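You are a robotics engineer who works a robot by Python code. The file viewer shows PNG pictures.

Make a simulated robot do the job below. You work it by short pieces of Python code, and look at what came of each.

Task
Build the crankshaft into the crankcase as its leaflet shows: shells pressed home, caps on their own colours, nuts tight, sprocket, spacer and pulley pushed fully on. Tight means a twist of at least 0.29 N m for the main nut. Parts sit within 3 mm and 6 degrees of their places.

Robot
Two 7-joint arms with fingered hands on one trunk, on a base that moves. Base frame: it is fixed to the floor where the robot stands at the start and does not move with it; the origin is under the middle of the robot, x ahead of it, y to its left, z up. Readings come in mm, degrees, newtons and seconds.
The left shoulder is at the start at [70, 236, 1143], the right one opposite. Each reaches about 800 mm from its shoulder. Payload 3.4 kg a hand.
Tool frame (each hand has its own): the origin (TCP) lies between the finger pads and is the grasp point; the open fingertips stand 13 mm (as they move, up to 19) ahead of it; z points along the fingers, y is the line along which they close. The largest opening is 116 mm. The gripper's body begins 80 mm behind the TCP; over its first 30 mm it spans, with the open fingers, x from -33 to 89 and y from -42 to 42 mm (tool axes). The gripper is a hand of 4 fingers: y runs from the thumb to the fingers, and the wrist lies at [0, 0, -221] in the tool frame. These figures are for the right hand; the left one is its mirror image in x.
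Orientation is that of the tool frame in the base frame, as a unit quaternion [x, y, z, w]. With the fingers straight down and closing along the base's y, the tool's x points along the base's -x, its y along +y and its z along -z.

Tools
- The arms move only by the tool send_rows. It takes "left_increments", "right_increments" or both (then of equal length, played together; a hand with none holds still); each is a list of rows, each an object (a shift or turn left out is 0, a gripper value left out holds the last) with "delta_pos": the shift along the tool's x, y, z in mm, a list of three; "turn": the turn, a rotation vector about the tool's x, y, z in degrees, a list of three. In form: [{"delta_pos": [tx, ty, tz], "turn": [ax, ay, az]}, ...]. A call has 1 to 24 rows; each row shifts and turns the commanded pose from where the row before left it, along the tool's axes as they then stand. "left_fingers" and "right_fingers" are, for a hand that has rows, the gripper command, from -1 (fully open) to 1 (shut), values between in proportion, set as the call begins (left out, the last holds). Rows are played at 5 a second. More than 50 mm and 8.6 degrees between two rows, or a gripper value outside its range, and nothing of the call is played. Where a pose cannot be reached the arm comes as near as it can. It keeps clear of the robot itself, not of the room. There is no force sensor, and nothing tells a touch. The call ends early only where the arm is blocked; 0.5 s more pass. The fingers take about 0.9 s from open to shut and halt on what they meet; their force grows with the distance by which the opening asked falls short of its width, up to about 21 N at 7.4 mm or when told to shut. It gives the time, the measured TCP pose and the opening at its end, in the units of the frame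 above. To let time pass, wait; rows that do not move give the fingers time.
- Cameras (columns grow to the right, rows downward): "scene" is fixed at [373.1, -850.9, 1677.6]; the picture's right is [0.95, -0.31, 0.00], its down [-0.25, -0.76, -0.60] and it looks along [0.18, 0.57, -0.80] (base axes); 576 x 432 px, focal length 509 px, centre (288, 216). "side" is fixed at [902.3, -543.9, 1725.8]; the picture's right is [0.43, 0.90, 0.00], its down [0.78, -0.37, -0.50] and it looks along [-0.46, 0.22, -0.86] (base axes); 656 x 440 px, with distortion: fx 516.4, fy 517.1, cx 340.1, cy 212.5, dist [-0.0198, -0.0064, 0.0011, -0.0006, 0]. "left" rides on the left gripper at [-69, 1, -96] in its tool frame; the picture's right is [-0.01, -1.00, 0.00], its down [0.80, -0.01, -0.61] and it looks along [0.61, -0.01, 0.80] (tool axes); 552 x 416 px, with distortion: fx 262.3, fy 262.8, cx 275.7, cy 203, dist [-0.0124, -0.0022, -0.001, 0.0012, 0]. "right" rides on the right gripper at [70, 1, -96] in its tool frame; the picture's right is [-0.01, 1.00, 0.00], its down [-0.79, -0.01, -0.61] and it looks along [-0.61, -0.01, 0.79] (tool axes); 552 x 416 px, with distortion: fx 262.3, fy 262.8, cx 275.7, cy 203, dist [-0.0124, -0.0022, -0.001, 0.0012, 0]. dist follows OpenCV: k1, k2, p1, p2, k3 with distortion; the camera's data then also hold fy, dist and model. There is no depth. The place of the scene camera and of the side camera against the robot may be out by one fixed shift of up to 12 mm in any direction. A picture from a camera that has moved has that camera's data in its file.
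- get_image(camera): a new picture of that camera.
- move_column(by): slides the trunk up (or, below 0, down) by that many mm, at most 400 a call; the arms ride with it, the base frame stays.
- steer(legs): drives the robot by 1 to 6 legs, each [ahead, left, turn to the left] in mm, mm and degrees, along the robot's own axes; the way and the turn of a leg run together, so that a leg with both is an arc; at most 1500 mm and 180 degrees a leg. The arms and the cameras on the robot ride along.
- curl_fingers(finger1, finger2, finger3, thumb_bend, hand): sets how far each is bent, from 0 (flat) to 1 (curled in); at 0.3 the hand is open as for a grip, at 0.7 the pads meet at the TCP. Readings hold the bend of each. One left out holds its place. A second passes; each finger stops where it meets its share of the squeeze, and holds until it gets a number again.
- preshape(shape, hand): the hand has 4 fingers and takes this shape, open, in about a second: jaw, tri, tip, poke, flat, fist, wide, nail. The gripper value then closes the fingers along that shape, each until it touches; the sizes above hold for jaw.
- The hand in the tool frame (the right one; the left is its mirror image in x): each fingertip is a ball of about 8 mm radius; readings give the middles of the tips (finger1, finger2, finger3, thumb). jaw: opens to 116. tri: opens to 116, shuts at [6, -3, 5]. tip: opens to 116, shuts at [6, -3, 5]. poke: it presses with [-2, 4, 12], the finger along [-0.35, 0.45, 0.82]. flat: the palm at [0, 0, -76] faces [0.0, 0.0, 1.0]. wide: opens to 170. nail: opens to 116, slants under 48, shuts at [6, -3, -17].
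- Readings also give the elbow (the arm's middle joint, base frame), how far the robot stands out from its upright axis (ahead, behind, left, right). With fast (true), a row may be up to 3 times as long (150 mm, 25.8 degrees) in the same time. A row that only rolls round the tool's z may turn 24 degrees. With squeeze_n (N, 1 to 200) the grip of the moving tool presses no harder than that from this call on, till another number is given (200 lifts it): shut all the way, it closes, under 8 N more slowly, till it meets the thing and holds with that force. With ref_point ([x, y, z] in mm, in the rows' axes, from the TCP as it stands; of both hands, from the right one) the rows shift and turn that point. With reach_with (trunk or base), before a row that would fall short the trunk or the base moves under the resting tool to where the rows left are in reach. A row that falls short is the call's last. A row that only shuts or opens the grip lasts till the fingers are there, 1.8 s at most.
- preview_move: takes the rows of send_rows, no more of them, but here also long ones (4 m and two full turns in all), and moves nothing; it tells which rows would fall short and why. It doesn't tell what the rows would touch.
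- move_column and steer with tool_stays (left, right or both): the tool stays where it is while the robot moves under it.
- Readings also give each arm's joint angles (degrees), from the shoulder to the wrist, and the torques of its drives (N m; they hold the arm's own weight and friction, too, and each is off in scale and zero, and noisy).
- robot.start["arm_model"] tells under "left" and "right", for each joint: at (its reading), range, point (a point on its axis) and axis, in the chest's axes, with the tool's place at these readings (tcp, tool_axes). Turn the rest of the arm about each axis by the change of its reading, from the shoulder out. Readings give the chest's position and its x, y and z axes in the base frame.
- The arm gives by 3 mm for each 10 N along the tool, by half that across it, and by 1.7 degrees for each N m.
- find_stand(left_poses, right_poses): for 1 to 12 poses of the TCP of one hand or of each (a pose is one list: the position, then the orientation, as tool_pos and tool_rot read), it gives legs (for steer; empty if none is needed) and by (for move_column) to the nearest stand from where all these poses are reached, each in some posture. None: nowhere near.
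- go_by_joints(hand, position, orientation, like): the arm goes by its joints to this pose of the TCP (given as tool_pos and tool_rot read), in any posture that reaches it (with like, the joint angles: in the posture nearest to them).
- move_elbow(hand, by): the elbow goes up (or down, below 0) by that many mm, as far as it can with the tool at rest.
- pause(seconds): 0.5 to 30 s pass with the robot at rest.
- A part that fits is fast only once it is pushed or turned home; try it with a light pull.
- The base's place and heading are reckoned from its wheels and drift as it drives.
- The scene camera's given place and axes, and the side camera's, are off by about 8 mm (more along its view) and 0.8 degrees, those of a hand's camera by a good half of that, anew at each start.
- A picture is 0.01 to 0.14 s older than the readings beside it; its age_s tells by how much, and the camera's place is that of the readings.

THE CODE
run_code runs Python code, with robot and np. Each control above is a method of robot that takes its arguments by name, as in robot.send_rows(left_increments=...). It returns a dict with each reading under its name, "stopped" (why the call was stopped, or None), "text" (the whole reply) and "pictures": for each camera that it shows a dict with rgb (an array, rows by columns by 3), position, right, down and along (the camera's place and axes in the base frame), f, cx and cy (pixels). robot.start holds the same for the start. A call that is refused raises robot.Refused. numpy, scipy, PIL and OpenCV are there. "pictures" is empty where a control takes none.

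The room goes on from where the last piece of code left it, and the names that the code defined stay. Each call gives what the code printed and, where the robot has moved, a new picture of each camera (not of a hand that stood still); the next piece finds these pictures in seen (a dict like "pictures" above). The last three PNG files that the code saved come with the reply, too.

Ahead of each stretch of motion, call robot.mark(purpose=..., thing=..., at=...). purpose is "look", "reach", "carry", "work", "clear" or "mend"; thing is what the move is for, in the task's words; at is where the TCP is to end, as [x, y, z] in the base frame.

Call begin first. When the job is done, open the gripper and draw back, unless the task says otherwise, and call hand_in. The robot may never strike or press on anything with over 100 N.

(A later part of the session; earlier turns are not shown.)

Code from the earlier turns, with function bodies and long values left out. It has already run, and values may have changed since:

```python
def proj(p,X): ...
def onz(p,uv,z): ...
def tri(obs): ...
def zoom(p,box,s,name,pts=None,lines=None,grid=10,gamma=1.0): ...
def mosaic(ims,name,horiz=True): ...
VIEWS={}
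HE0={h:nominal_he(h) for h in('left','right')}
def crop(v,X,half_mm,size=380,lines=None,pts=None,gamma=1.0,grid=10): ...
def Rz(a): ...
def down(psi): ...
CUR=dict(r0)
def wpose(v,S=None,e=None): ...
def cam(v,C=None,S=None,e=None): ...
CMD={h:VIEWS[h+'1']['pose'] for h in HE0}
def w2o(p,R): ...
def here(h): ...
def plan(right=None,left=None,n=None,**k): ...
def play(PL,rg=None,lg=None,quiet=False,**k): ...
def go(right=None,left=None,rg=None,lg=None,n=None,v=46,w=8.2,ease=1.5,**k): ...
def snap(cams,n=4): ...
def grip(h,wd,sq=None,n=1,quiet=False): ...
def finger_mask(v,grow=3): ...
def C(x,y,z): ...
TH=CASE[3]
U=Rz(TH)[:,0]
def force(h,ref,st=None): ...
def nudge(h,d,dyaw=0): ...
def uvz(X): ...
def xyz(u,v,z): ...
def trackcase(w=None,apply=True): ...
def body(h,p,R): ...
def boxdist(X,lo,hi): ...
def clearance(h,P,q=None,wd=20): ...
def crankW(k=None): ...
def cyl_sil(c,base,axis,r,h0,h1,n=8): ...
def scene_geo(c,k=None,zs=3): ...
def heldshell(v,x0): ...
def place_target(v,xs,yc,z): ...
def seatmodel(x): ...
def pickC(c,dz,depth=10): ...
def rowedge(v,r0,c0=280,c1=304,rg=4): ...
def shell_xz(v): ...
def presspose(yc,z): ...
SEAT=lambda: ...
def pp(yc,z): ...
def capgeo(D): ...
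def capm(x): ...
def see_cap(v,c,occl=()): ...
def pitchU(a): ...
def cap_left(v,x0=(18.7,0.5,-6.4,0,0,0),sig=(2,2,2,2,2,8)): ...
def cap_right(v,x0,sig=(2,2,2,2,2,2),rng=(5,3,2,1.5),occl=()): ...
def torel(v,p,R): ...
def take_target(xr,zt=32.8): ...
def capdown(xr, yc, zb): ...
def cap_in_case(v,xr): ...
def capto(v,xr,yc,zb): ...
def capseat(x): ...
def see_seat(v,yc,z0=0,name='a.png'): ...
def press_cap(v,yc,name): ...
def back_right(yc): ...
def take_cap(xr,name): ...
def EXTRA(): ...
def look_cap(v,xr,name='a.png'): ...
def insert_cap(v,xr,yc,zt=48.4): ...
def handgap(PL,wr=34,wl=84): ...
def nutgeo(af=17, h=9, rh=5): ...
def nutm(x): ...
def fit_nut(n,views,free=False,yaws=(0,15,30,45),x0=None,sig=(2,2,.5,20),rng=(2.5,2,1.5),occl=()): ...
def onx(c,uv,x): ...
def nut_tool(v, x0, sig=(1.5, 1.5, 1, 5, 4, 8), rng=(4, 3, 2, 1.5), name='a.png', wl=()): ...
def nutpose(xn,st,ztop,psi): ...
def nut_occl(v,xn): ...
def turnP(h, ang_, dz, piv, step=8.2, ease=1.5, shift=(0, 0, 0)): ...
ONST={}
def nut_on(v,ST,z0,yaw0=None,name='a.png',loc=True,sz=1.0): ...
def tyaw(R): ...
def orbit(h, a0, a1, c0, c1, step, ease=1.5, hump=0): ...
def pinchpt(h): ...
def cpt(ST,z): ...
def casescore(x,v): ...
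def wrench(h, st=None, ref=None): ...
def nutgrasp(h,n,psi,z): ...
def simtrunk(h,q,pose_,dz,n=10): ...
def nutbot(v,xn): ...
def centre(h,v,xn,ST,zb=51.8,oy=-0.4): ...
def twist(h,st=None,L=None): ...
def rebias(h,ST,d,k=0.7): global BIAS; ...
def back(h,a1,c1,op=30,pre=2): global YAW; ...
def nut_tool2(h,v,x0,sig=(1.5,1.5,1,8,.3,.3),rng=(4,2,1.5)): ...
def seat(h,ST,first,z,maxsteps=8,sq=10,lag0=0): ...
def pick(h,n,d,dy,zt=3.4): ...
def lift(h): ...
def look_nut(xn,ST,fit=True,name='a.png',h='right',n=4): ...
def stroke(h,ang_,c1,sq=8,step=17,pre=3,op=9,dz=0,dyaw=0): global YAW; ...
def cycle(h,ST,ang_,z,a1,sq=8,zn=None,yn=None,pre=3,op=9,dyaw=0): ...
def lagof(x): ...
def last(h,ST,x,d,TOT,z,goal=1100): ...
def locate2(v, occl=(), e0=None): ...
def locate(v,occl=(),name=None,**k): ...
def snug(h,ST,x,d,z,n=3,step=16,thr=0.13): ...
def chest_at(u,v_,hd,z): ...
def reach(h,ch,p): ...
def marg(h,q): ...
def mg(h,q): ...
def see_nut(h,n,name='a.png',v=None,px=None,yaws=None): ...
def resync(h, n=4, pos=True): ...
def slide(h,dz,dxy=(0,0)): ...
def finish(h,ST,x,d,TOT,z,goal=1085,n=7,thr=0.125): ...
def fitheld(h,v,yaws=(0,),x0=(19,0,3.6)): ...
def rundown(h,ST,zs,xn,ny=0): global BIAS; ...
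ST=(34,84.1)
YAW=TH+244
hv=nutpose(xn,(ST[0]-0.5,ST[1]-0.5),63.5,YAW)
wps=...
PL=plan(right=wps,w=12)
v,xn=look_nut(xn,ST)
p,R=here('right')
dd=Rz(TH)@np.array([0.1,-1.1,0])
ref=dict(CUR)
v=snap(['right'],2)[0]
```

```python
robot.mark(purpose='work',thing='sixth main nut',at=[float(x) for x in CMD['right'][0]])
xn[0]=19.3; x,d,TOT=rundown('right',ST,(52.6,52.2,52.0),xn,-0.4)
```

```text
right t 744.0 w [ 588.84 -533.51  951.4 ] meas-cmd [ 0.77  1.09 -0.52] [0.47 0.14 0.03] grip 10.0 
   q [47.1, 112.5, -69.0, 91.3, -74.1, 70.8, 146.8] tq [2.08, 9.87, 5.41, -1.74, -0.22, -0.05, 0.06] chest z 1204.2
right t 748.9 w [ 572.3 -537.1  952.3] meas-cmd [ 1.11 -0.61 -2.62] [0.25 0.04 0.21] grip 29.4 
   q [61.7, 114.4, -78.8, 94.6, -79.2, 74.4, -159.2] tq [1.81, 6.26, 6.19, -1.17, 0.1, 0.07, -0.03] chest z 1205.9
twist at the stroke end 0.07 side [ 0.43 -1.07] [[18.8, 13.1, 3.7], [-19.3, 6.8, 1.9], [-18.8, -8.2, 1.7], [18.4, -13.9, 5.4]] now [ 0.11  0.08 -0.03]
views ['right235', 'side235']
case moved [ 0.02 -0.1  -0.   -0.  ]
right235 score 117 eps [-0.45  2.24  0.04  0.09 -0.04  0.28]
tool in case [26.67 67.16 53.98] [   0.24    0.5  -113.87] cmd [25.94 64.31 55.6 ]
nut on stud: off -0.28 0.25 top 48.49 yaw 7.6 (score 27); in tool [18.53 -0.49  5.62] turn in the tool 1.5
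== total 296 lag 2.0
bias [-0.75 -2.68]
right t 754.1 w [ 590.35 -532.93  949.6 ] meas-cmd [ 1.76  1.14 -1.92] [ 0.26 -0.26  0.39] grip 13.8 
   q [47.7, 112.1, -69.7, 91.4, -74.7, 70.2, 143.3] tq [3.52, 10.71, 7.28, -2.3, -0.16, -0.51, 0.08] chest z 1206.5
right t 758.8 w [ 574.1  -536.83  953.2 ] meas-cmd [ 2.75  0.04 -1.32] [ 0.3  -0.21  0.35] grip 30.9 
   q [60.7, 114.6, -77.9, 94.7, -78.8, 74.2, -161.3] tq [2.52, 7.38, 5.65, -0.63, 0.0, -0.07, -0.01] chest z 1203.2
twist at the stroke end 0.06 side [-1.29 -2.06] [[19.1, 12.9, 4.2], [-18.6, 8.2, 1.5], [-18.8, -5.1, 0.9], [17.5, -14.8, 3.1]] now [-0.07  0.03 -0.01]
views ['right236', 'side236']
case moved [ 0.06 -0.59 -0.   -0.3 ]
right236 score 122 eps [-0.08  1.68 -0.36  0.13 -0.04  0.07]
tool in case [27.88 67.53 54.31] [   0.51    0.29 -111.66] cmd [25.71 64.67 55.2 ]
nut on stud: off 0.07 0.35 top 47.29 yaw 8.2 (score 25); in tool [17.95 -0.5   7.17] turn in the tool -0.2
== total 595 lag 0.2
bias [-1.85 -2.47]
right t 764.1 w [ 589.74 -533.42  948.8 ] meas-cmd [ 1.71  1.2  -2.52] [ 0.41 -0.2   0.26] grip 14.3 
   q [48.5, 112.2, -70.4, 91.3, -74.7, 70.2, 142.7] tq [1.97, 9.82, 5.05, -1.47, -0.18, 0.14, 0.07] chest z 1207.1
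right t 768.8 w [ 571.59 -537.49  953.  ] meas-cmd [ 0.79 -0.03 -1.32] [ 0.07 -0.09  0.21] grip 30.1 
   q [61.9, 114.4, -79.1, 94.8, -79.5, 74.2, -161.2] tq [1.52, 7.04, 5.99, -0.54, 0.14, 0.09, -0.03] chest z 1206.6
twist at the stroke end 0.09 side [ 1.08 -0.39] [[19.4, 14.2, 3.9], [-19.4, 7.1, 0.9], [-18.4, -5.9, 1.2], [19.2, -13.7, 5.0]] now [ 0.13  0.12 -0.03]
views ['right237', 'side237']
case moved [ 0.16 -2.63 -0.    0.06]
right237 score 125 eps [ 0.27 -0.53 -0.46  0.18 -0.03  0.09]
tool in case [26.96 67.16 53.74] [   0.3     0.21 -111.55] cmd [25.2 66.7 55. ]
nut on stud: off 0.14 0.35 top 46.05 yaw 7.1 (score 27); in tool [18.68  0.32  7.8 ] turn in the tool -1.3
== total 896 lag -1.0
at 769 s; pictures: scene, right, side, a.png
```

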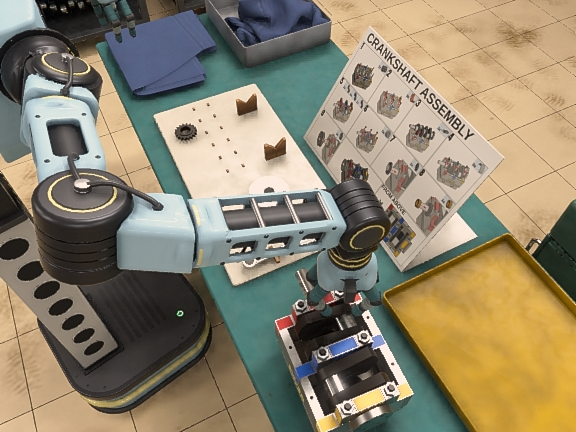

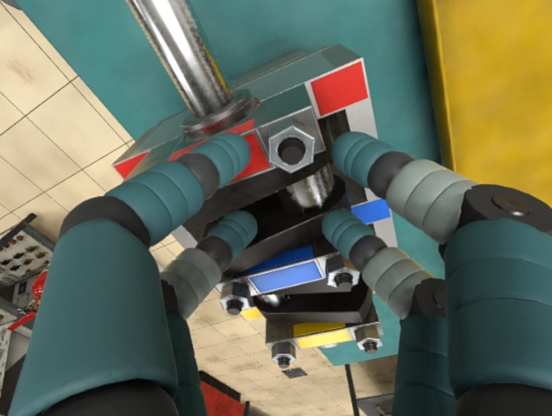

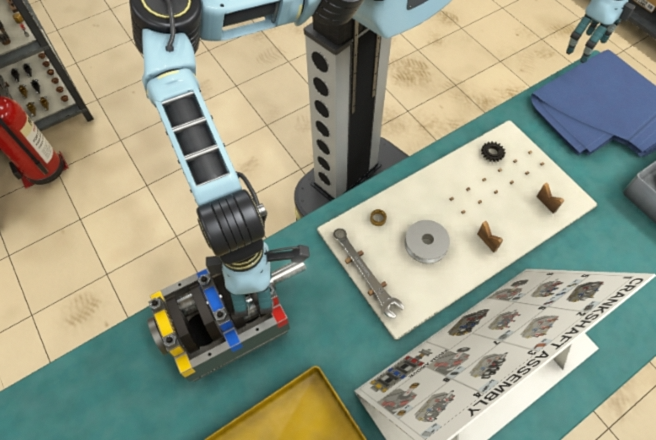

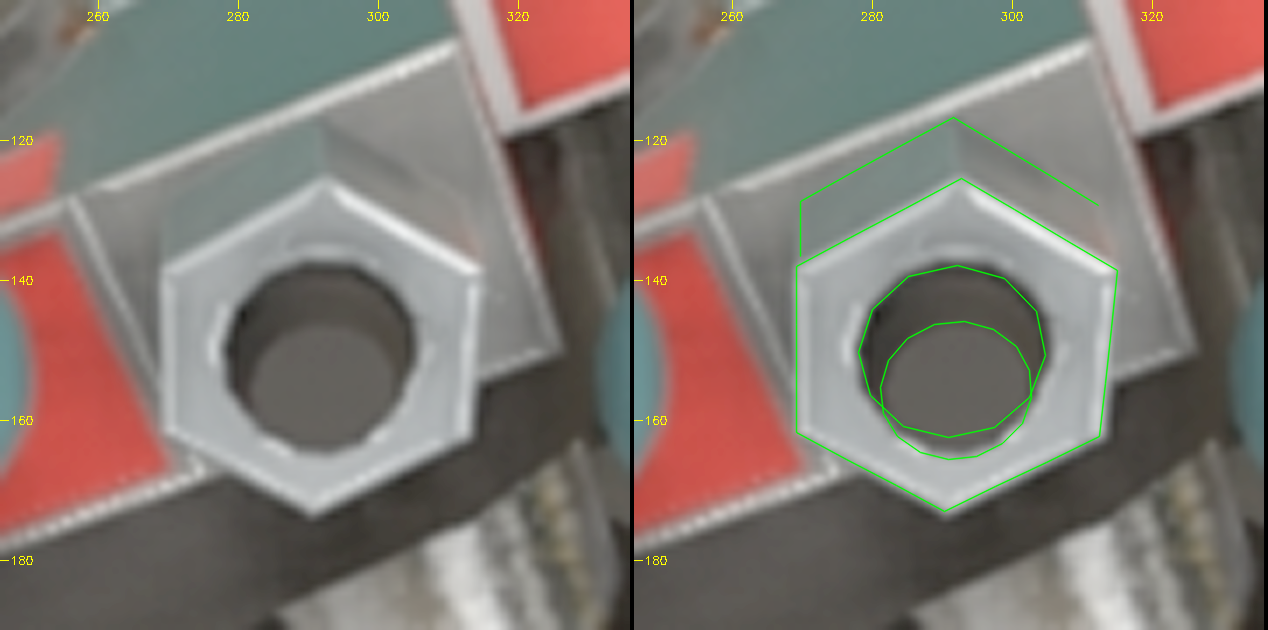

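```python
x,d=finish('right',ST,x,d,TOT,51.9,goal=1095,thr=0.115)
```

```text
bias [-1.6  -0.09]
right t 772.7 w [ 590.28 -507.33  949.6 ] meas-cmd [ 0.59 -1.46 -1.62] [0.47 0.08 0.25] grip 11.8 
   q [52.3, 111.6, -70.6, 96.0, -77.7, 72.9, 48.4] tq [3.93, 8.79, 6.44, -2.3, -0.44, -0.22, 0.09] chest z 1201.9
   at 1100 twist 0.13 side [2.27 0.71]
views ['right238']
right t 774.4 w [ 591.29 -506.54  955.  ] meas-cmd [ 1.59 -0.66 -1.22] [0.42 0.19 0.35] grip 30.5 
   q [52.4, 111.7, -69.9, 96.0, -77.6, 73.7, 48.3] tq [3.24, 8.38, 6.14, -1.3, 0.03, 0.07, 0.02] chest z 1201.9
views ['right239', 'side239']
case moved [ 0.07 -0.45 -0.    0.01]
right239 score 60 eps [ 0.16 -2.05  0.1  -0.09 -0.01  0.1 ]
tool in case [48.47 94.51 56.27] [ 0.36  0.06 43.65] cmd [46.14 97.41 56.9 ]
nut on stud: off 0.39 -0.28 top 44.67 yaw 54.8 (score 29); in tool [17.59  1.92 11.58] turn in the tool 11.2
hand turned 203.8544151057513 nut 192.29967170903763 total 1088.4452566032865
at 774 s; pictures: scene, right, side, b.png, a.png
```

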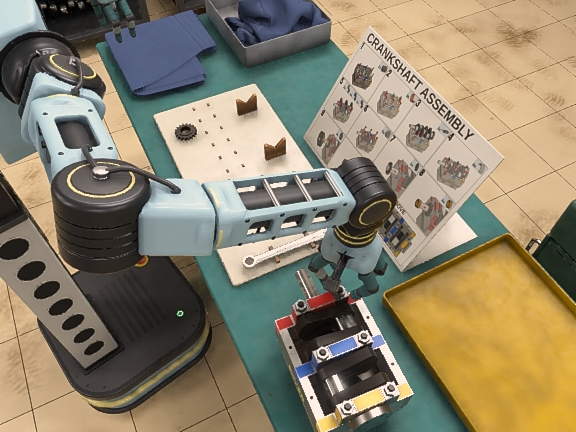

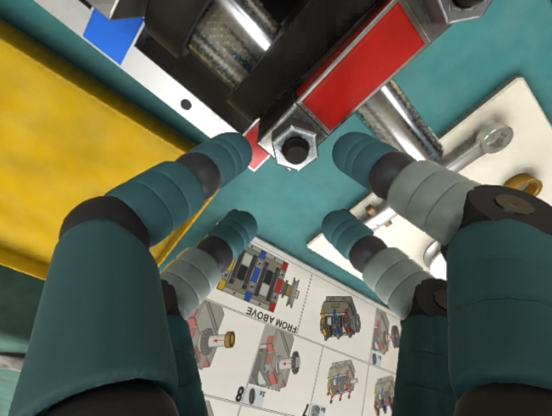

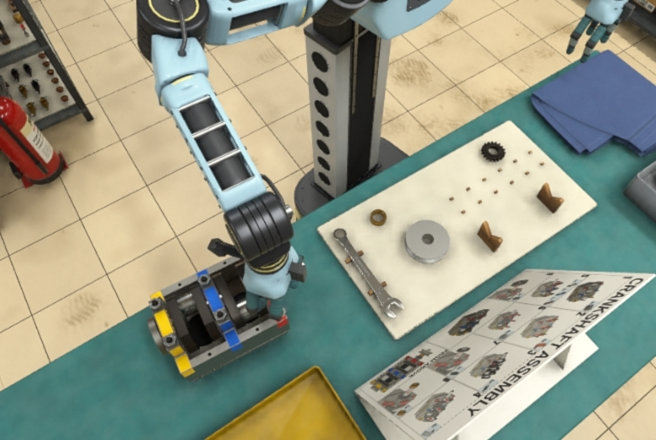

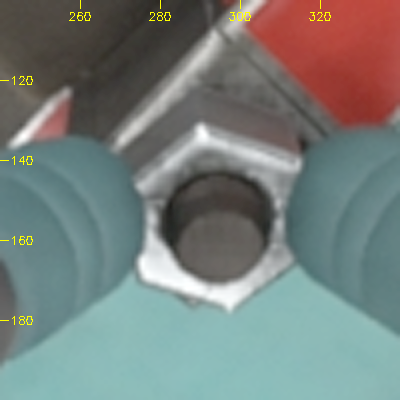

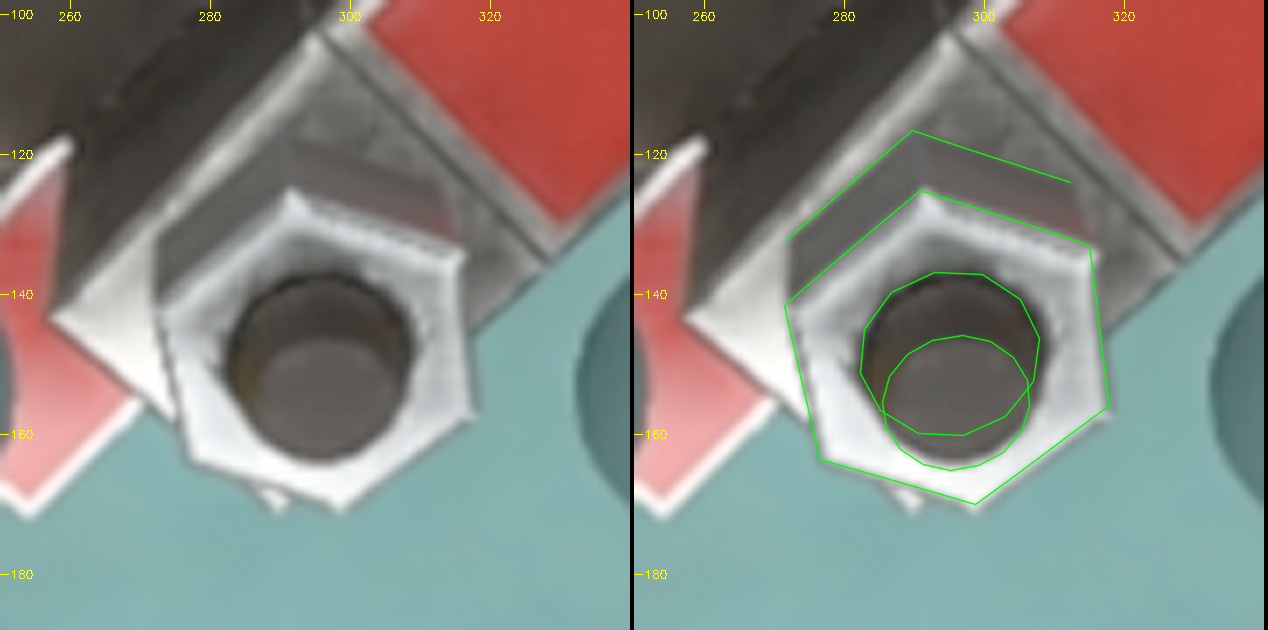

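```python
ONST[ST]=(44.8,54.8); print(ONST)
X=np.array([520,-325,808.]); cand=[]
for v in VIEWS:
    if VIEWS[v]['cam'] in HE0:
        c=cam(v); P=np.array([[470,-335,808.],[560,-320,808]]); dep=(P-c['position'])@c['along']
        if dep.min()<30: continue
        u=proj(c,P)
        if (u[:,0]>10).all() and (u[:,0]<540).all() and (u[:,1]>10).all() and (u[:,1]<340).all():
            fm=finger_mask(v,2); 
            if fm[int(u[0,1]),int(u[0,0])]==0: cand.append((round(np.linalg.norm(P[0]-c['position'])),v,u[0].round().tolist(),int(fm[int(u[1,1]),int(u[1,0])])))
cand.sort(); print(cand[:12])
mosaic([crop(v,np.array([485,-333,808.]),55,420,gamma=1.3) for _,v,_,_ in cand[:3]],'a.png')
mosaic([crop(v,np.array([485,-333,808.]),55,420,gamma=1.3) for _,v,_,_ in cand[3:6]],'b.png')
zoom(cam('side239'),(320,215,420,330),8,'c.png',gamma=1.2)
```

```text
{(34, -84.1): (44.8, 29.5), (-34, -84.1): (44.8, 36.6), (34, 0.0): (44.8, 9.2), (-34, 0.0): (44.8, 14.0), (-34, 84.1): (44.8, 23.8), (34, 84.1): (44.8, 54.8)}
[(166, 'left126', [251.0, 262.0], 255), (203, 'left121', [253.0, 210.0], 0), (303, 'right228', [532.0, 61.0], 0), (305, 'right229', [528.0, 58.0], 255), (321, 'right112', [536.0, 12.0], 0), (327, 'right238', [503.0, 145.0], 255), (329, 'right111', [527.0, 10.0], 0), (333, 'right239', [499.0, 145.0], 255), (340, 'right110', [506.0, 17.0], 0), (342, 'right59', [444.0, 13.0], 0), (352, 'left74', [522.0, 21.0], 0), (398, 'right98', [351.0, 300.0], 0)]
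at 774 s; pictures: a.png, b.png, c.png
```

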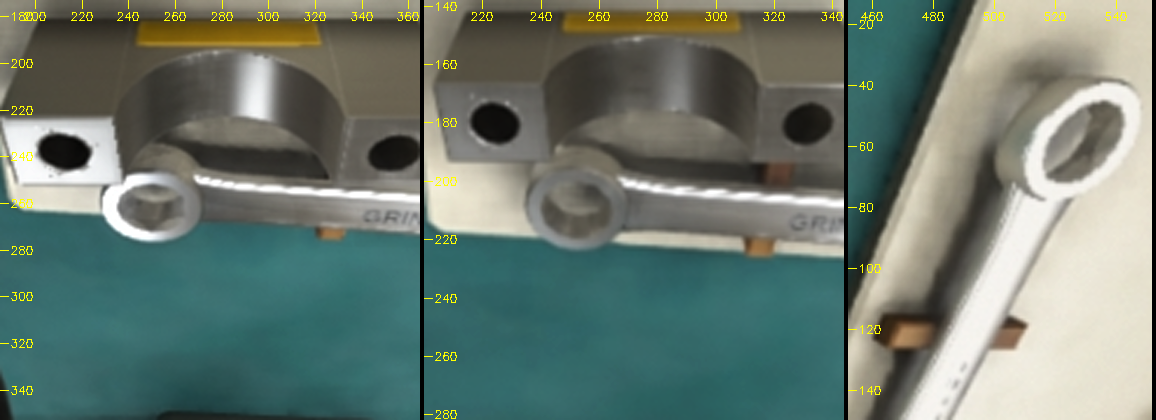

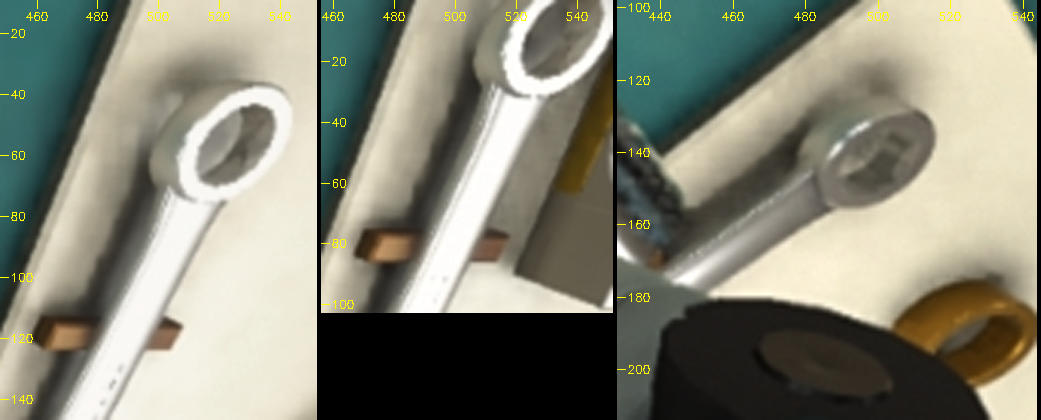

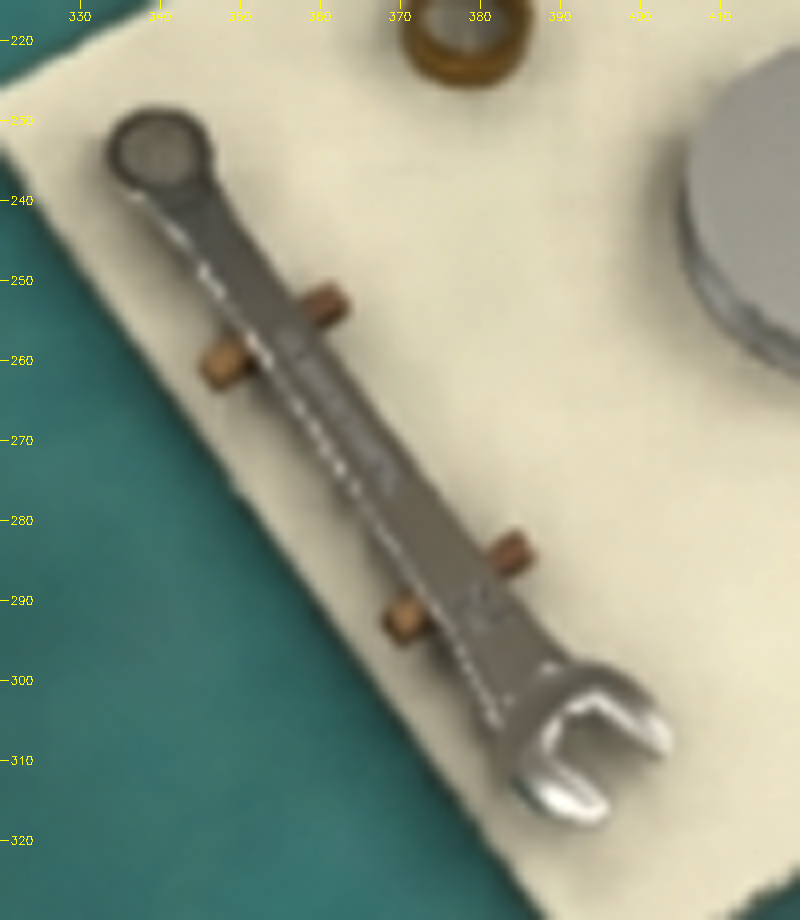

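```python
mosaic([zoom(cam('left126'),(222,230,302,290),8,None,gamma=1.2),zoom(cam('left121'),(222,178,302,238),8,None,gamma=1.0)],'a.png')
mosaic([zoom(cam('right228'),(492,28,552,98),9,None,gamma=2.0),zoom(cam('right239'),(462,112,532,182),9,None,gamma=1.0)],'b.png')
cand=[]
for v in VIEWS:
    if VIEWS[v]['cam'] in HE0:
        c=cam(v); P=np.array([[655,-301,808.]]); dep=(P-c['position'])@c['along']
        if dep.min()<30: continue
        u=proj(c,P)[0]
        if 15<u[0]<535 and 15<u[1]<340 and finger_mask(v,4)[int(u[1]),int(u[0])]==0: cand.append((round(np.linalg.norm(P[0]-c['position'])),v,u.round().tolist()))
cand.sort(); print(cand[:10])
mosaic([crop(v,np.array([640,-303,808.]),45,420,gamma=1.5) for _,v,_ in cand[:3]],'c.png')
```

```text
[(193, 'right138', [191.0, 181.0]), (270, 'left60', [272.0, 308.0]), (286, 'right205', [235.0, 21.0]), (323, 'right59', [279.0, 123.0]), (400, 'right98', [215.0, 307.0]), (409, 'right97', [218.0, 292.0]), (416, 'right202', [229.0, 292.0]), (419, 'right203', [354.0, 288.0]), (437, 'right168', [491.0, 61.0]), (440, 'right167', [463.0, 75.0])]
at 774 s; pictures: a.png, b.png, c.png
```

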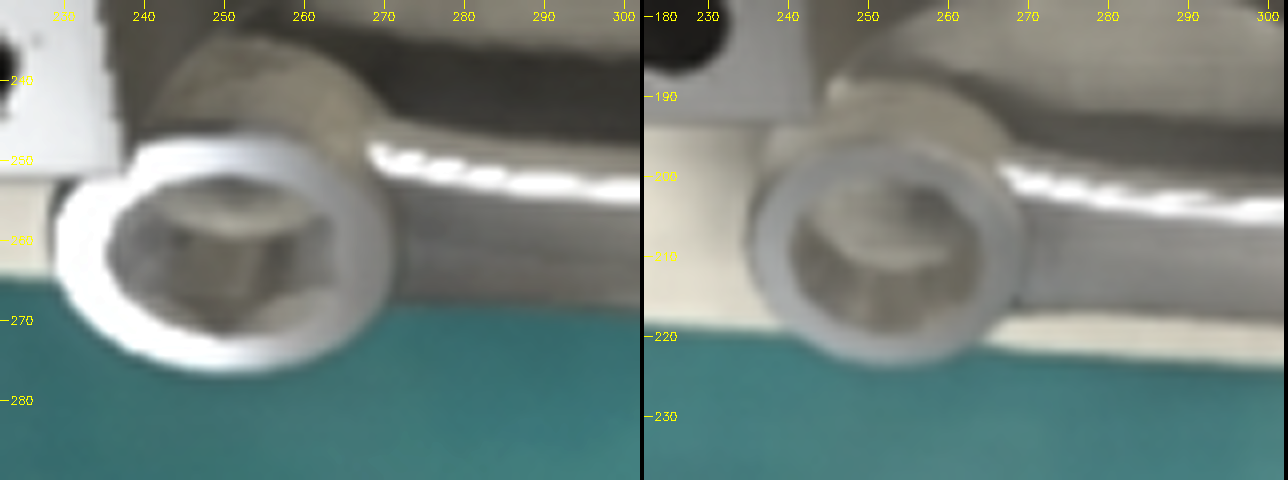

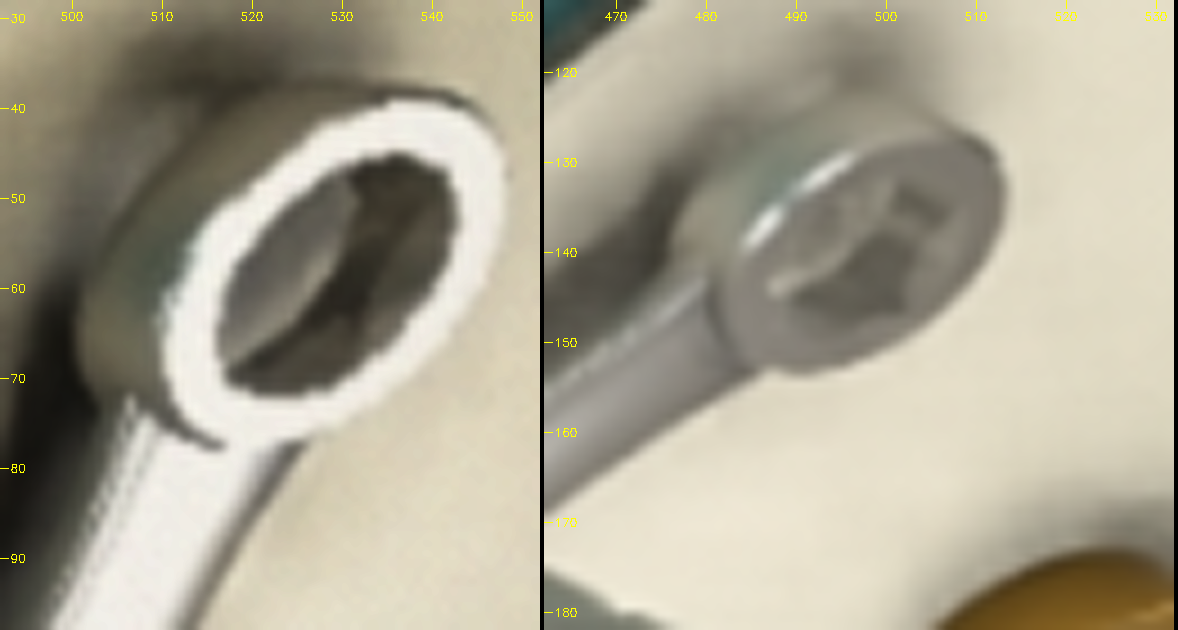

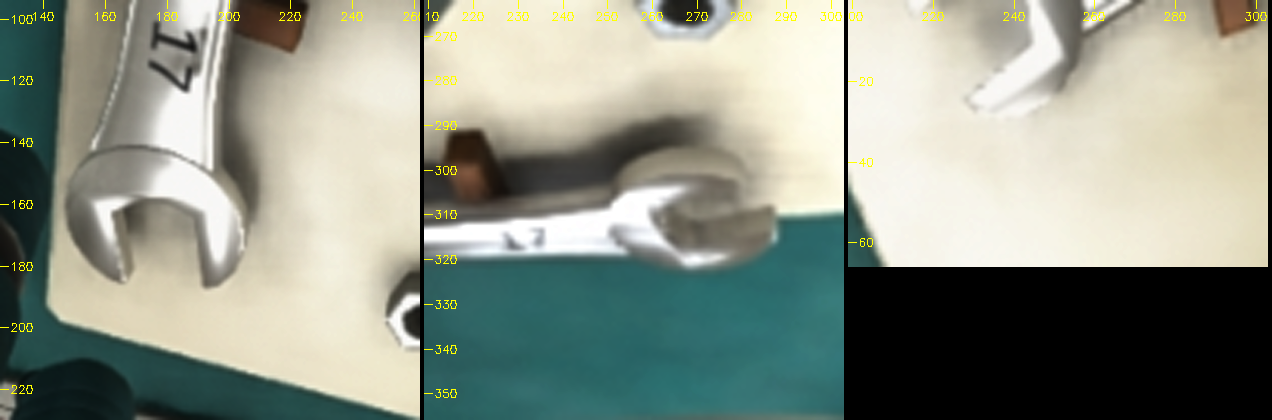

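```python
cs=cam('side239'); ch_=cam('right138'); zoom(ch_,(135,60,245,200),7,'a.png',gamma=1.5)
for nm,u in (('ring',(340,234)),('rest1',(354.5,257)),('rest2',(377,288.5)),('tipL',(394.5,315.5)),('tipR',(402.5,309)),('throat',(390.5,305))):
    p=onz(cs,np.array(u,float),812 if nm[:4]!='rest' else 808); print(nm,p,uvz(p))
for nm,u in (('tipL',(168,185.5)),('tipR',(192.5,186.5)),('thrL',(163.5,160)),('thrR',(191,161.5))):
    p=onz(ch_,np.array(u,float),812); print(nm,p,uvz(p))
```

```text
ring [ 472.02 -337.07  812.  ] [ 424.67 -395.06  812.  ]
rest1 [ 528.59 -332.23  808.  ] [ 481.4  -397.55  808.  ]
rest2 [ 606.38 -322.57  808.  ] [ 559.78 -397.98  808.  ]
tipL [ 668.83 -318.75  812.  ] [ 622.2  -402.24  812.  ]
tipR [ 664.18 -299.29  812.  ] [ 620.1  -382.34  812.  ]
throat [ 647.69 -315.84  812.  ] [ 601.61 -396.63  812.  ]
tipL [ 663.31 -313.77  812.  ] [ 617.37 -396.59  812.  ]
tipR [ 656.15 -298.41  812.  ] [ 612.25 -380.43  812.  ]
thrL [ 644.95 -321.12  812.  ] [ 598.22 -401.52  812.  ]
thrR [ 637.69 -304.93  812.  ] [ 593.1  -384.52  812.  ]
at 774 s; pictures: a.png
```

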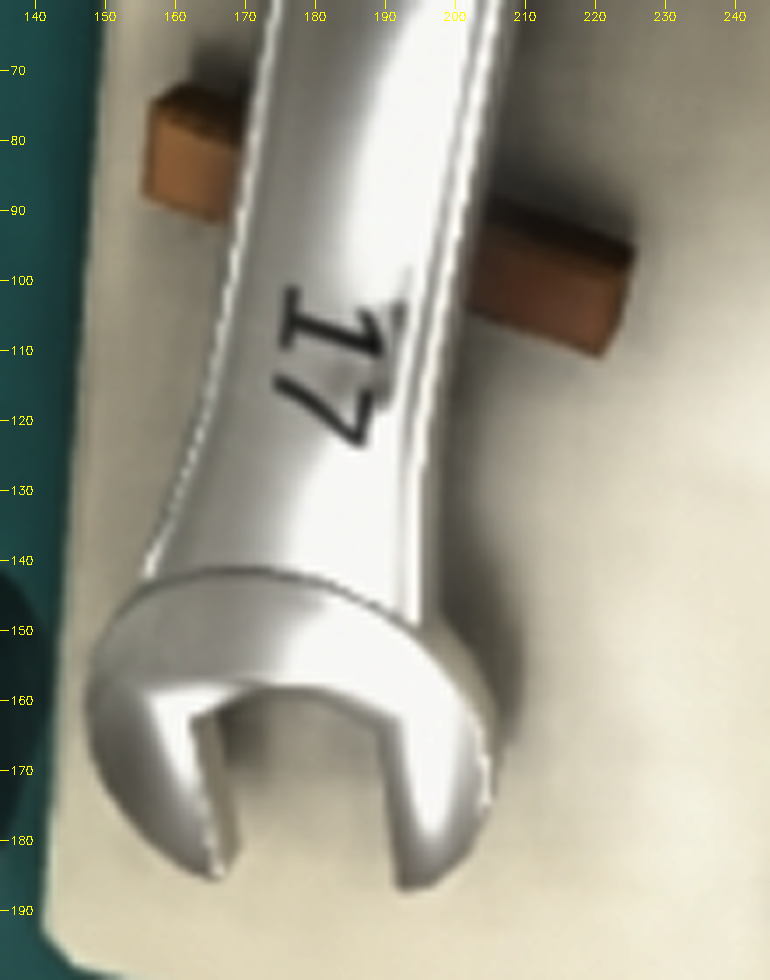

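```python
for a,b in (((394.5,315.5),(166.5,185)),((402.5,309),(193,186.5))): print(tri([(cs,np.array(a)),(ch_,np.array(b))]))
CMD['right']=(CMD['right'][0]+[1,-0.7,-1.0],Rz(0.25)@CMD['right'][1])
p,R=here('right'); g=(xyz(553,-397,862),down(187.4))
wps=[(p+[0,0,14],R,14),(p+[0,25,45],Rz(20)@R),(g[0]+[-5,-40,110],down(130)),(g[0]+[0,0,30],down(183)),(g[0],g[1],20)]
PL=plan(right=wps); clearance('right',PL['right'])
robot.mark(purpose='reach',thing='spanner',at=[float(x) for x in w2o(*g)[0]])
play(PL,rg=40,squeeze_n=21)
vs=snap(['right','side']); trackcase(vs[1]); zoom(cam(vs[0]),(190,0,390,260),4,'a.png',gamma=1.3)
```

```text
(array([ 667.63, -316.47,  806.3 ]), [array([ 0.5, -0.1]), array([-1. , -0.9])])
(array([ 662.05, -297.83,  804.42]), [array([-0.3,  0.1]), array([0.6, 0.5])])
right 21 case clearance 76 lowest 929 end q [ 47  91 -69 111 -97  69 -55] margin J4 30
right t 779.1 w [ 600.72 -322.85  865.3 ] meas-cmd [ 1.2  -0.36  3.3 ] [ 0.01 -0.11  0.02] grip 39.7 
   q [42.5, 91.7, -64.3, 111.6, -97.2, 69.2, -55.0] tq [5.59, 7.54, 5.33, 0.66, -0.04, -0.08, -0.01] chest z 1201.9
views ['right240', 'side240']
case moved [-0.22  3.69 -0.   -0.2 ]
at 779 s; pictures: scene, right, side, a.png
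```

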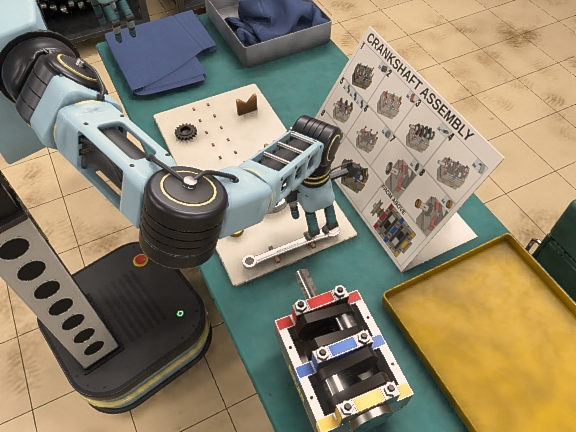

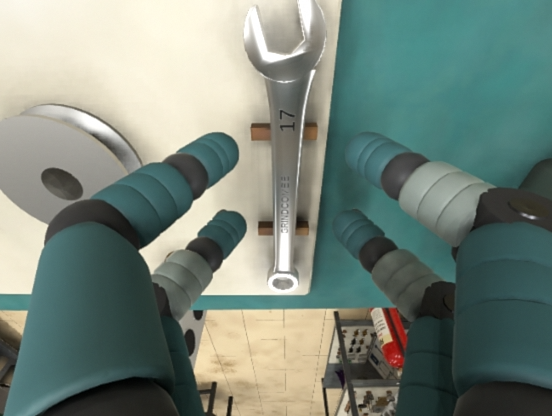

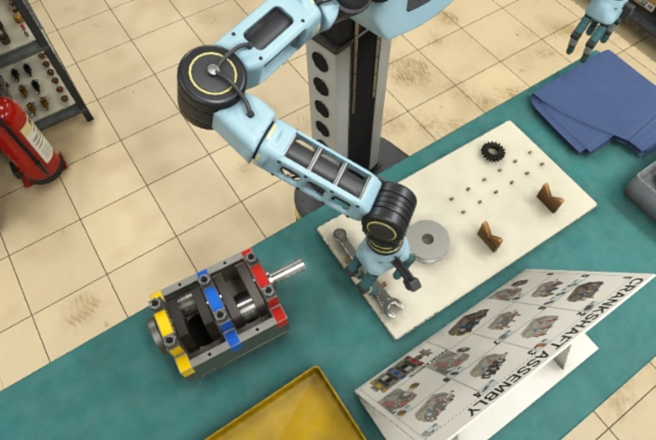

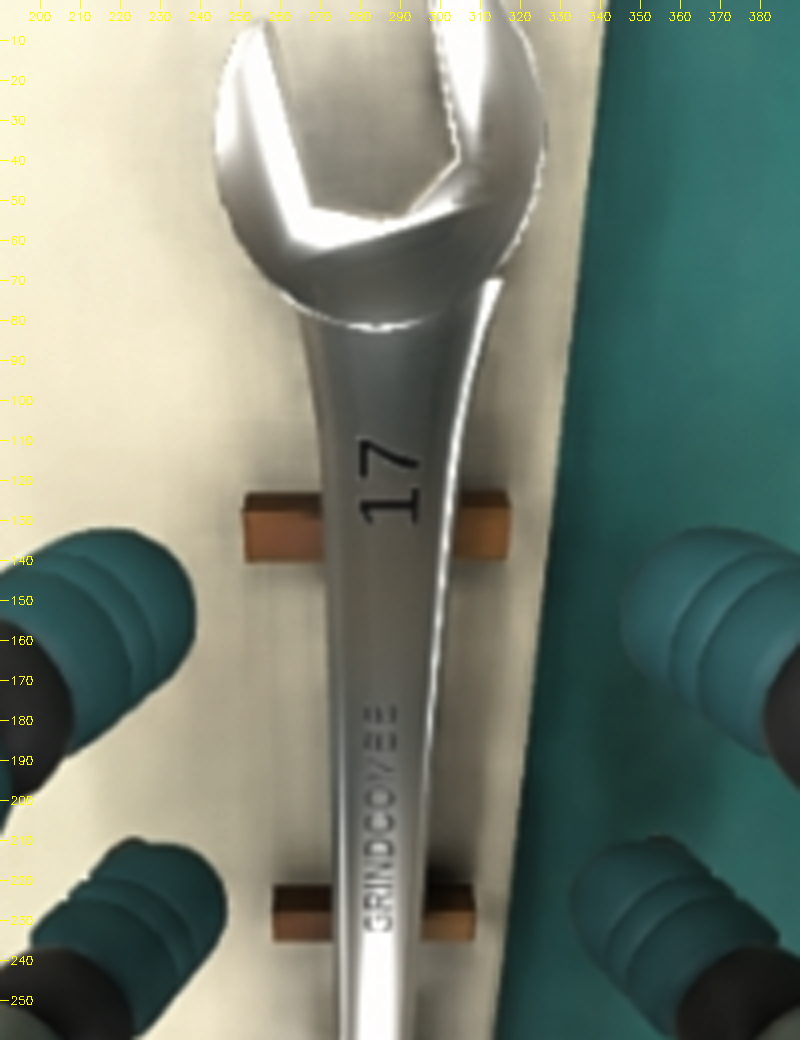

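```python
c=cam('right240'); tp,tR=wpose('right240')
for a,b in (((304.5,40),(162.5,162)),((267.5,51.5),(192,162.5)),((256.5,4.5),(193,186.5)),((251.5,140),(221,111)),((317,140),(155.5,87.5))): 
    X,r=tri([(c,np.array(a)),(ch_,np.array(b))]); print(X,uvz(X),r)
for z in (803,806,809):
    print('z',z)
    for nm,u in (('thr-v',(304.5,40)),('thr+v',(267.5,51.5)),('tip+v',(256.5,4.5)),('jaw-v',(297.5,0)),('headL',(243.5,35)),('headR',(326.5,28)),('back',(284,82))):
        print('  ',nm,tR.T@(onz(c,np.array(u,float),z)-tp),end='')
    print()
for z in (803,):
    for row,(a,b) in ((80,(265.5,312)),(100,(269,306.5)),(120,(270.5,303.5)),(150,(271.3,301.5)),(180,(272.5,299)),(210,(273,296.8)),(250,(274,293.8))):
        A,B=[tR.T@(onz(c,np.array((u,row),float),z)-tp) for u in (a,b)]; print(row,'x %.1f y %.1f %.1f mid %.1f w %.1f'%(A[0],A[1],B[1],(A[1]+B[1])/2,B[1]-A[1]))
for u in ((251.5,140),(251.5,126),(317,140),(317,125.5)): print('rest',tR.T@(onz(c,np.array(u,float),804)-tp))
mosaic([zoom(c,(235,0,335,100),7,None,gamma=1.5),zoom(c,(255,255,315,305),8,None,gamma=1.5)],'a.png')
zoom(cam('left60'),(190,275,300,335),9,'b.png',gamma=1.5)
```

```text
[ 650.91 -322.41  806.08] [ 603.96 -403.56  806.08] [array([0.2, 0. ]), array([0.1, 0.1])]
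[ 643.82 -305.18  803.13] [ 599.15 -385.56  803.13] [array([-0.7, -0.2]), array([-0.5, -0.3])]
[ 661.64 -298.6   804.6 ] [ 617.67 -381.33  804.6 ] [array([-0.5, -0.2]), array([-0.3, -0.2])]
[ 599.35 -300.11  808.28] [ 555.71 -374.8   808.28] [array([-1.7, -0.4]), array([-1.5, -0.9])]
[ 604.05 -337.3   808.47] [ 555.58 -412.29  808.47] [array([-1.5, -0.5]), array([-1.7, -0.8])]
z 803
   thr-v [49.75  8.06 62.58]   thr+v [45.11 -9.78 62.58]   tip+v [ 63.69 -14.22  62.62]   jaw-v [65.09  4.11 62.61]   headL [ 52.12 -21.    62.6 ]   headR [54.48 18.08 62.58]   back [31.11 -1.57 62.54]
z 806
   thr-v [50.03  7.8  59.58]   thr+v [45.48 -9.68 59.58]   tip+v [ 63.68 -14.03  59.62]   jaw-v [65.05  3.93 59.61]   headL [ 52.34 -20.67  59.6 ]   headR [54.66 17.62 59.58]   back [31.76 -1.63 59.54]
z 809
   thr-v [50.3   7.54 56.58]   thr+v [45.85 -9.57 56.58]   tip+v [ 63.67 -13.83  56.62]   jaw-v [65.01  3.75 56.61]   headL [ 52.57 -20.33  56.6 ]   headR [54.84 17.15 56.58]   back [32.42 -1.7  56.55]
80 x 32.2 y -11.2 12.9 mid 0.9 w 24.1
100 x 22.1 y -9.6 10.7 mid 0.5 w 20.3
120 x 11.2 y -9.0 9.6 mid 0.3 w 18.7
150 x -7.3 y -8.9 9.4 mid 0.2 w 18.4
180 x -28.6 y -8.6 8.8 mid 0.1 w 17.4
210 x -53.7 y -8.7 8.3 mid -0.2 w 17.0
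250 x -95.0 y -8.6 7.5 mid -0.5 w 16.0
rest [ -0.29 -20.47  61.49]
rest [  8.16 -19.92  61.5 ]
rest [-0.61 18.13 61.46]
rest [ 8.13 17.39 61.48]
at 779 s; pictures: a.png, b.png
```

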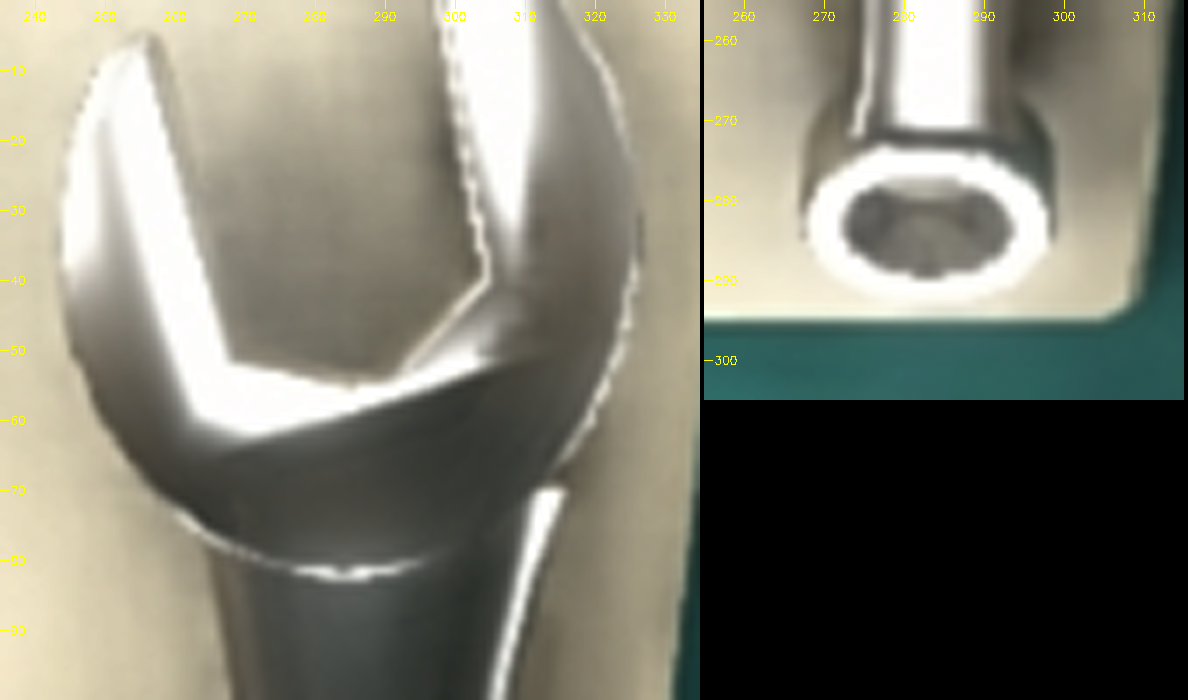

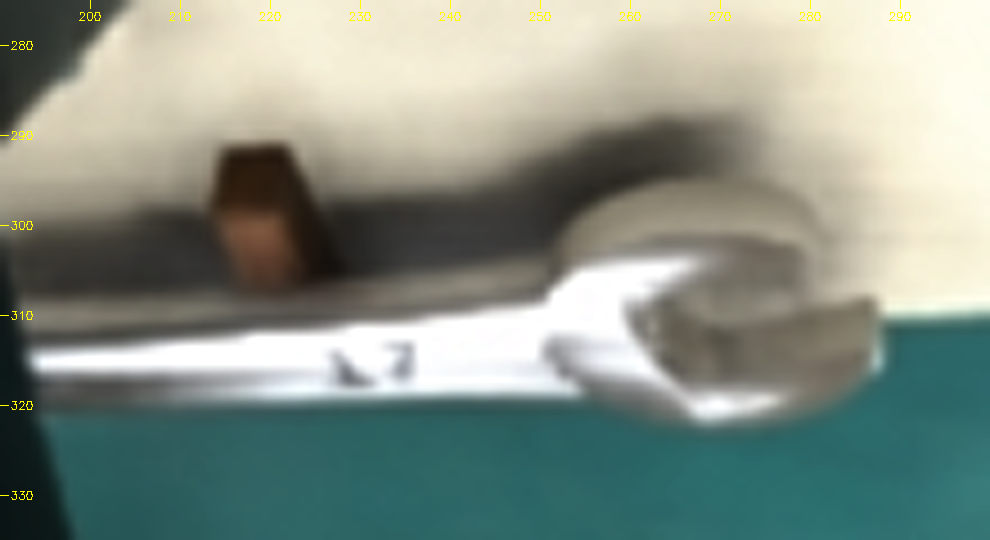

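```python
ref=dict(CUR)
go(right=[nudge('right',[4,0.2,30]),nudge('right',[4,0.2,52])+(15,),nudge('right',[4,0.2,60.3])+(7,)],v=25,rg=36); force('right',ref); print(wrench('right'),CUR['right_fingertips'])
v=snap(['right'])[0]; c=cam(v); zoom(c,(190,0,390,260),4,'a.png',gamma=1.3)
```

```text
right t 780.6 w [ 604.24 -321.69  803.9 ] meas-cmd [0.71 0.47 2.2 ] [ 0.13 -0.22  0.02] grip 36.2 
   q [41.1, 84.7, -71.4, 104.2, -102.4, 61.8, -54.8] tq [5.33, 8.2, 4.42, 1.02, -0.04, 0.1, 0.0] chest z 1206.6
   push on the world F [-3.85 -1.11  0.51] M [ 0.12 -0.72 -0.01]
[-0.09 -0.06  0.  ] [[19.6, 25.3, 4.5], [-19.3, 26.6, 4.2], [-18.6, -26.8, 3.7], [18.3, -26.2, 5.0]]
views ['right241']
at 781 s; pictures: scene, right, side, a.png
```

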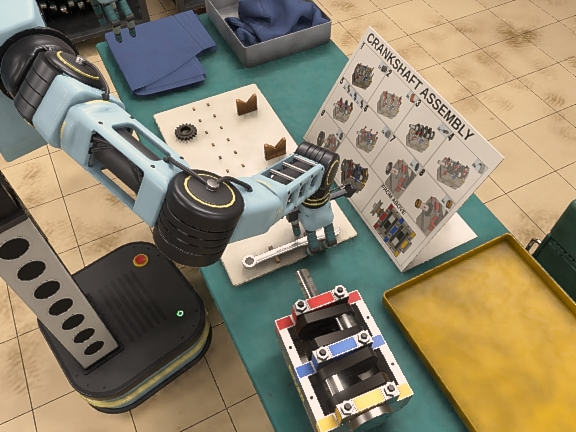

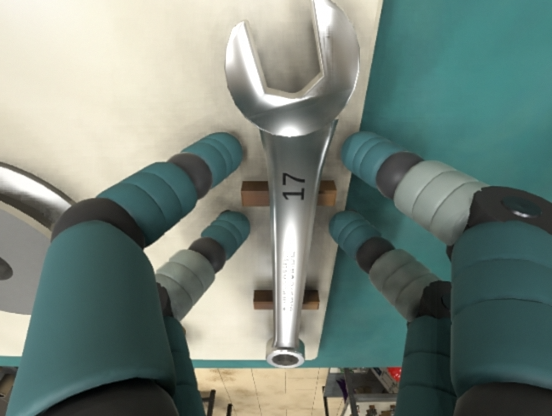

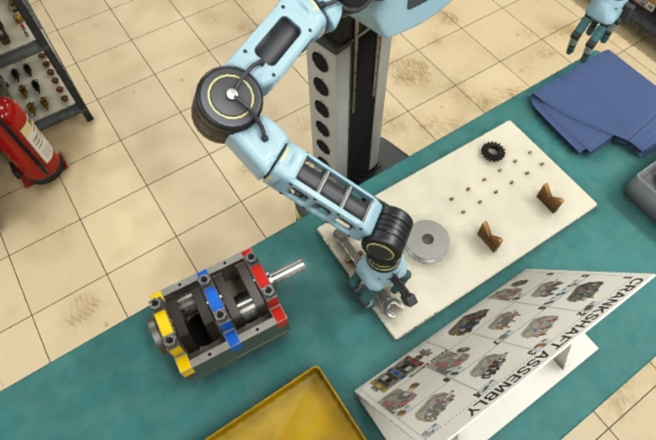

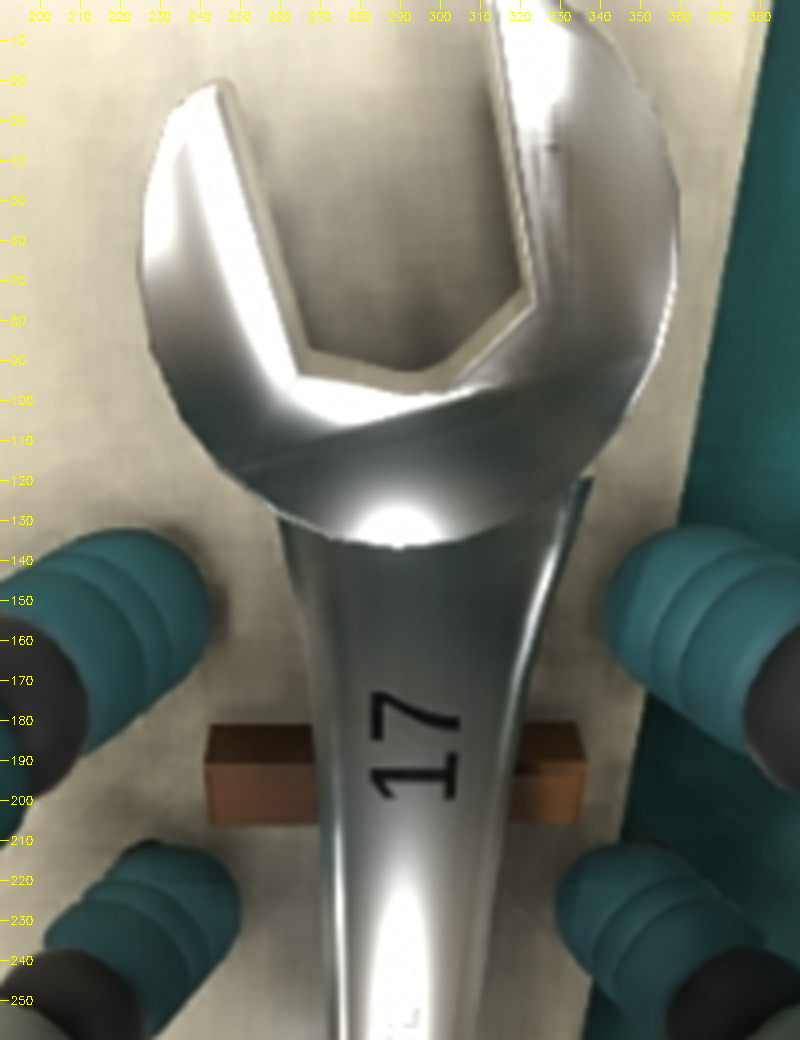

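```python
c0=cam('right240'); c=cam('right241'); tp,tR=wpose('right241')
for nm,a,b in (('thr+v',(267.3,51.8),(264.5,93.5)),('thr-v',(305,40),(324,76)),('tip',(255.5,5),(243.5,21.5)),('back',(284,82),(290,136.5)),('rest+v',(251.5,140),(242,205.8)),('rest-v',(317,140),(336,205.8)),('ring',(282.7,283.5),(285,358))):
    X,r=tri([(c0,np.array(a,float)),(c,np.array(b,float))]); print(nm,X,tR.T@(X-tp),r)
for z in (-3,-1.5,0,1.5):
    zz=tp[2]-z; A,B=[tR.T@(onz(c,np.array(u,float),zz)-tp) for u in ((264.5,93.5),(324,76))]; L_,R_=[tR.T@(onz(c,np.array(u,float),zz)-tp) for u in ((224.5,66),(360,57))]
    print('top at tool z',z,A,B,'jaw %.2f'%np.linalg.norm(A-B),'head %.2f'%np.linalg.norm(L_-R_))
    for dz in (7,9,11):
        print('    bottom +%d'%dz,proj(c,(tp+tR@(A+[0,0,dz]))[None])[0].round(1),proj(c,(tp+tR@(B+[0,0,dz]))[None])[0].round(1),end='')
    print()
mosaic([zoom(c,(235,10,335,110),8,None,gamma=1.3),zoom(c,(260,330,310,375),8,None,gamma=1.3)],'a.png')
```

```text
thr+v [ 643.16 -305.44  799.35] [40.04 -9.19  5.84] [array([0.1, 0. ]), array([-0.2, -0. ])]
thr-v [ 650.62 -323.34  799.92] [45.11  9.53  5.26] [array([ 0.4, -0.3]), array([-0.6,  0.4])]
tip [ 661.54 -297.55  795.73] [ 59.26 -14.62   9.55] [array([-0.5, -0.6]), array([0.8, 0.9])]
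back [ 630.9  -315.61  802.71] [26.57 -0.7   2.41] [array([ 0.2, -0. ]), array([-0.3,  0. ])]
rest+v [ 594.54 -300.28  797.62] [ -7.52 -20.61   7.38] [array([-0.4, -0.1]), array([0.5, 0.1])]
rest-v [ 599.63 -340.79  797.72] [-7.72 20.23  7.21] [array([ 0.6, -0.2]), array([-0.8,  0.2])]
ring [ 465.09 -337.43  805.17] [-140.66   -0.56   -0.78] [array([-0.1,  0. ]), array([ 0.1, -0. ])]
top at tool z -3 [42.24 -8.72 -2.8 ] [46.85  8.42 -2.81] jaw 17.74 head 37.54
    bottom +7 [265.4  87.6] [320.8  71.1]    bottom +9 [265.6  86. ] [319.9  69.8]    bottom +11 [265.8  84.5] [319.1  68.6]
top at tool z -1.5 [41.86 -8.79 -1.3 ] [46.55  8.66 -1.31] jaw 18.07 head 38.23
    bottom +7 [265.4  87.7] [320.8  71.2]    bottom +9 [265.6  86.1] [320.   69.9]    bottom +11 [265.8  84.7] [319.2  68.7]
top at tool z 0 [41.48 -8.86  0.19] [46.25  8.9   0.19] jaw 18.40 head 38.92
    bottom +7 [265.4  87.8] [320.9  71.2]    bottom +9 [265.6  86.3] [320.1  70. ]    bottom +11 [265.8  84.8] [319.3  68.8]
top at tool z 1.5 [41.09 -8.94  1.69] [45.95  9.14  1.69] jaw 18.72 head 39.62
    bottom +7 [265.3  87.9] [320.9  71.3]    bottom +9 [265.6  86.4] [320.1  70.1]    bottom +11 [265.8  85. ] [319.3  68.9]
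at 781 s; pictures: a.png
```

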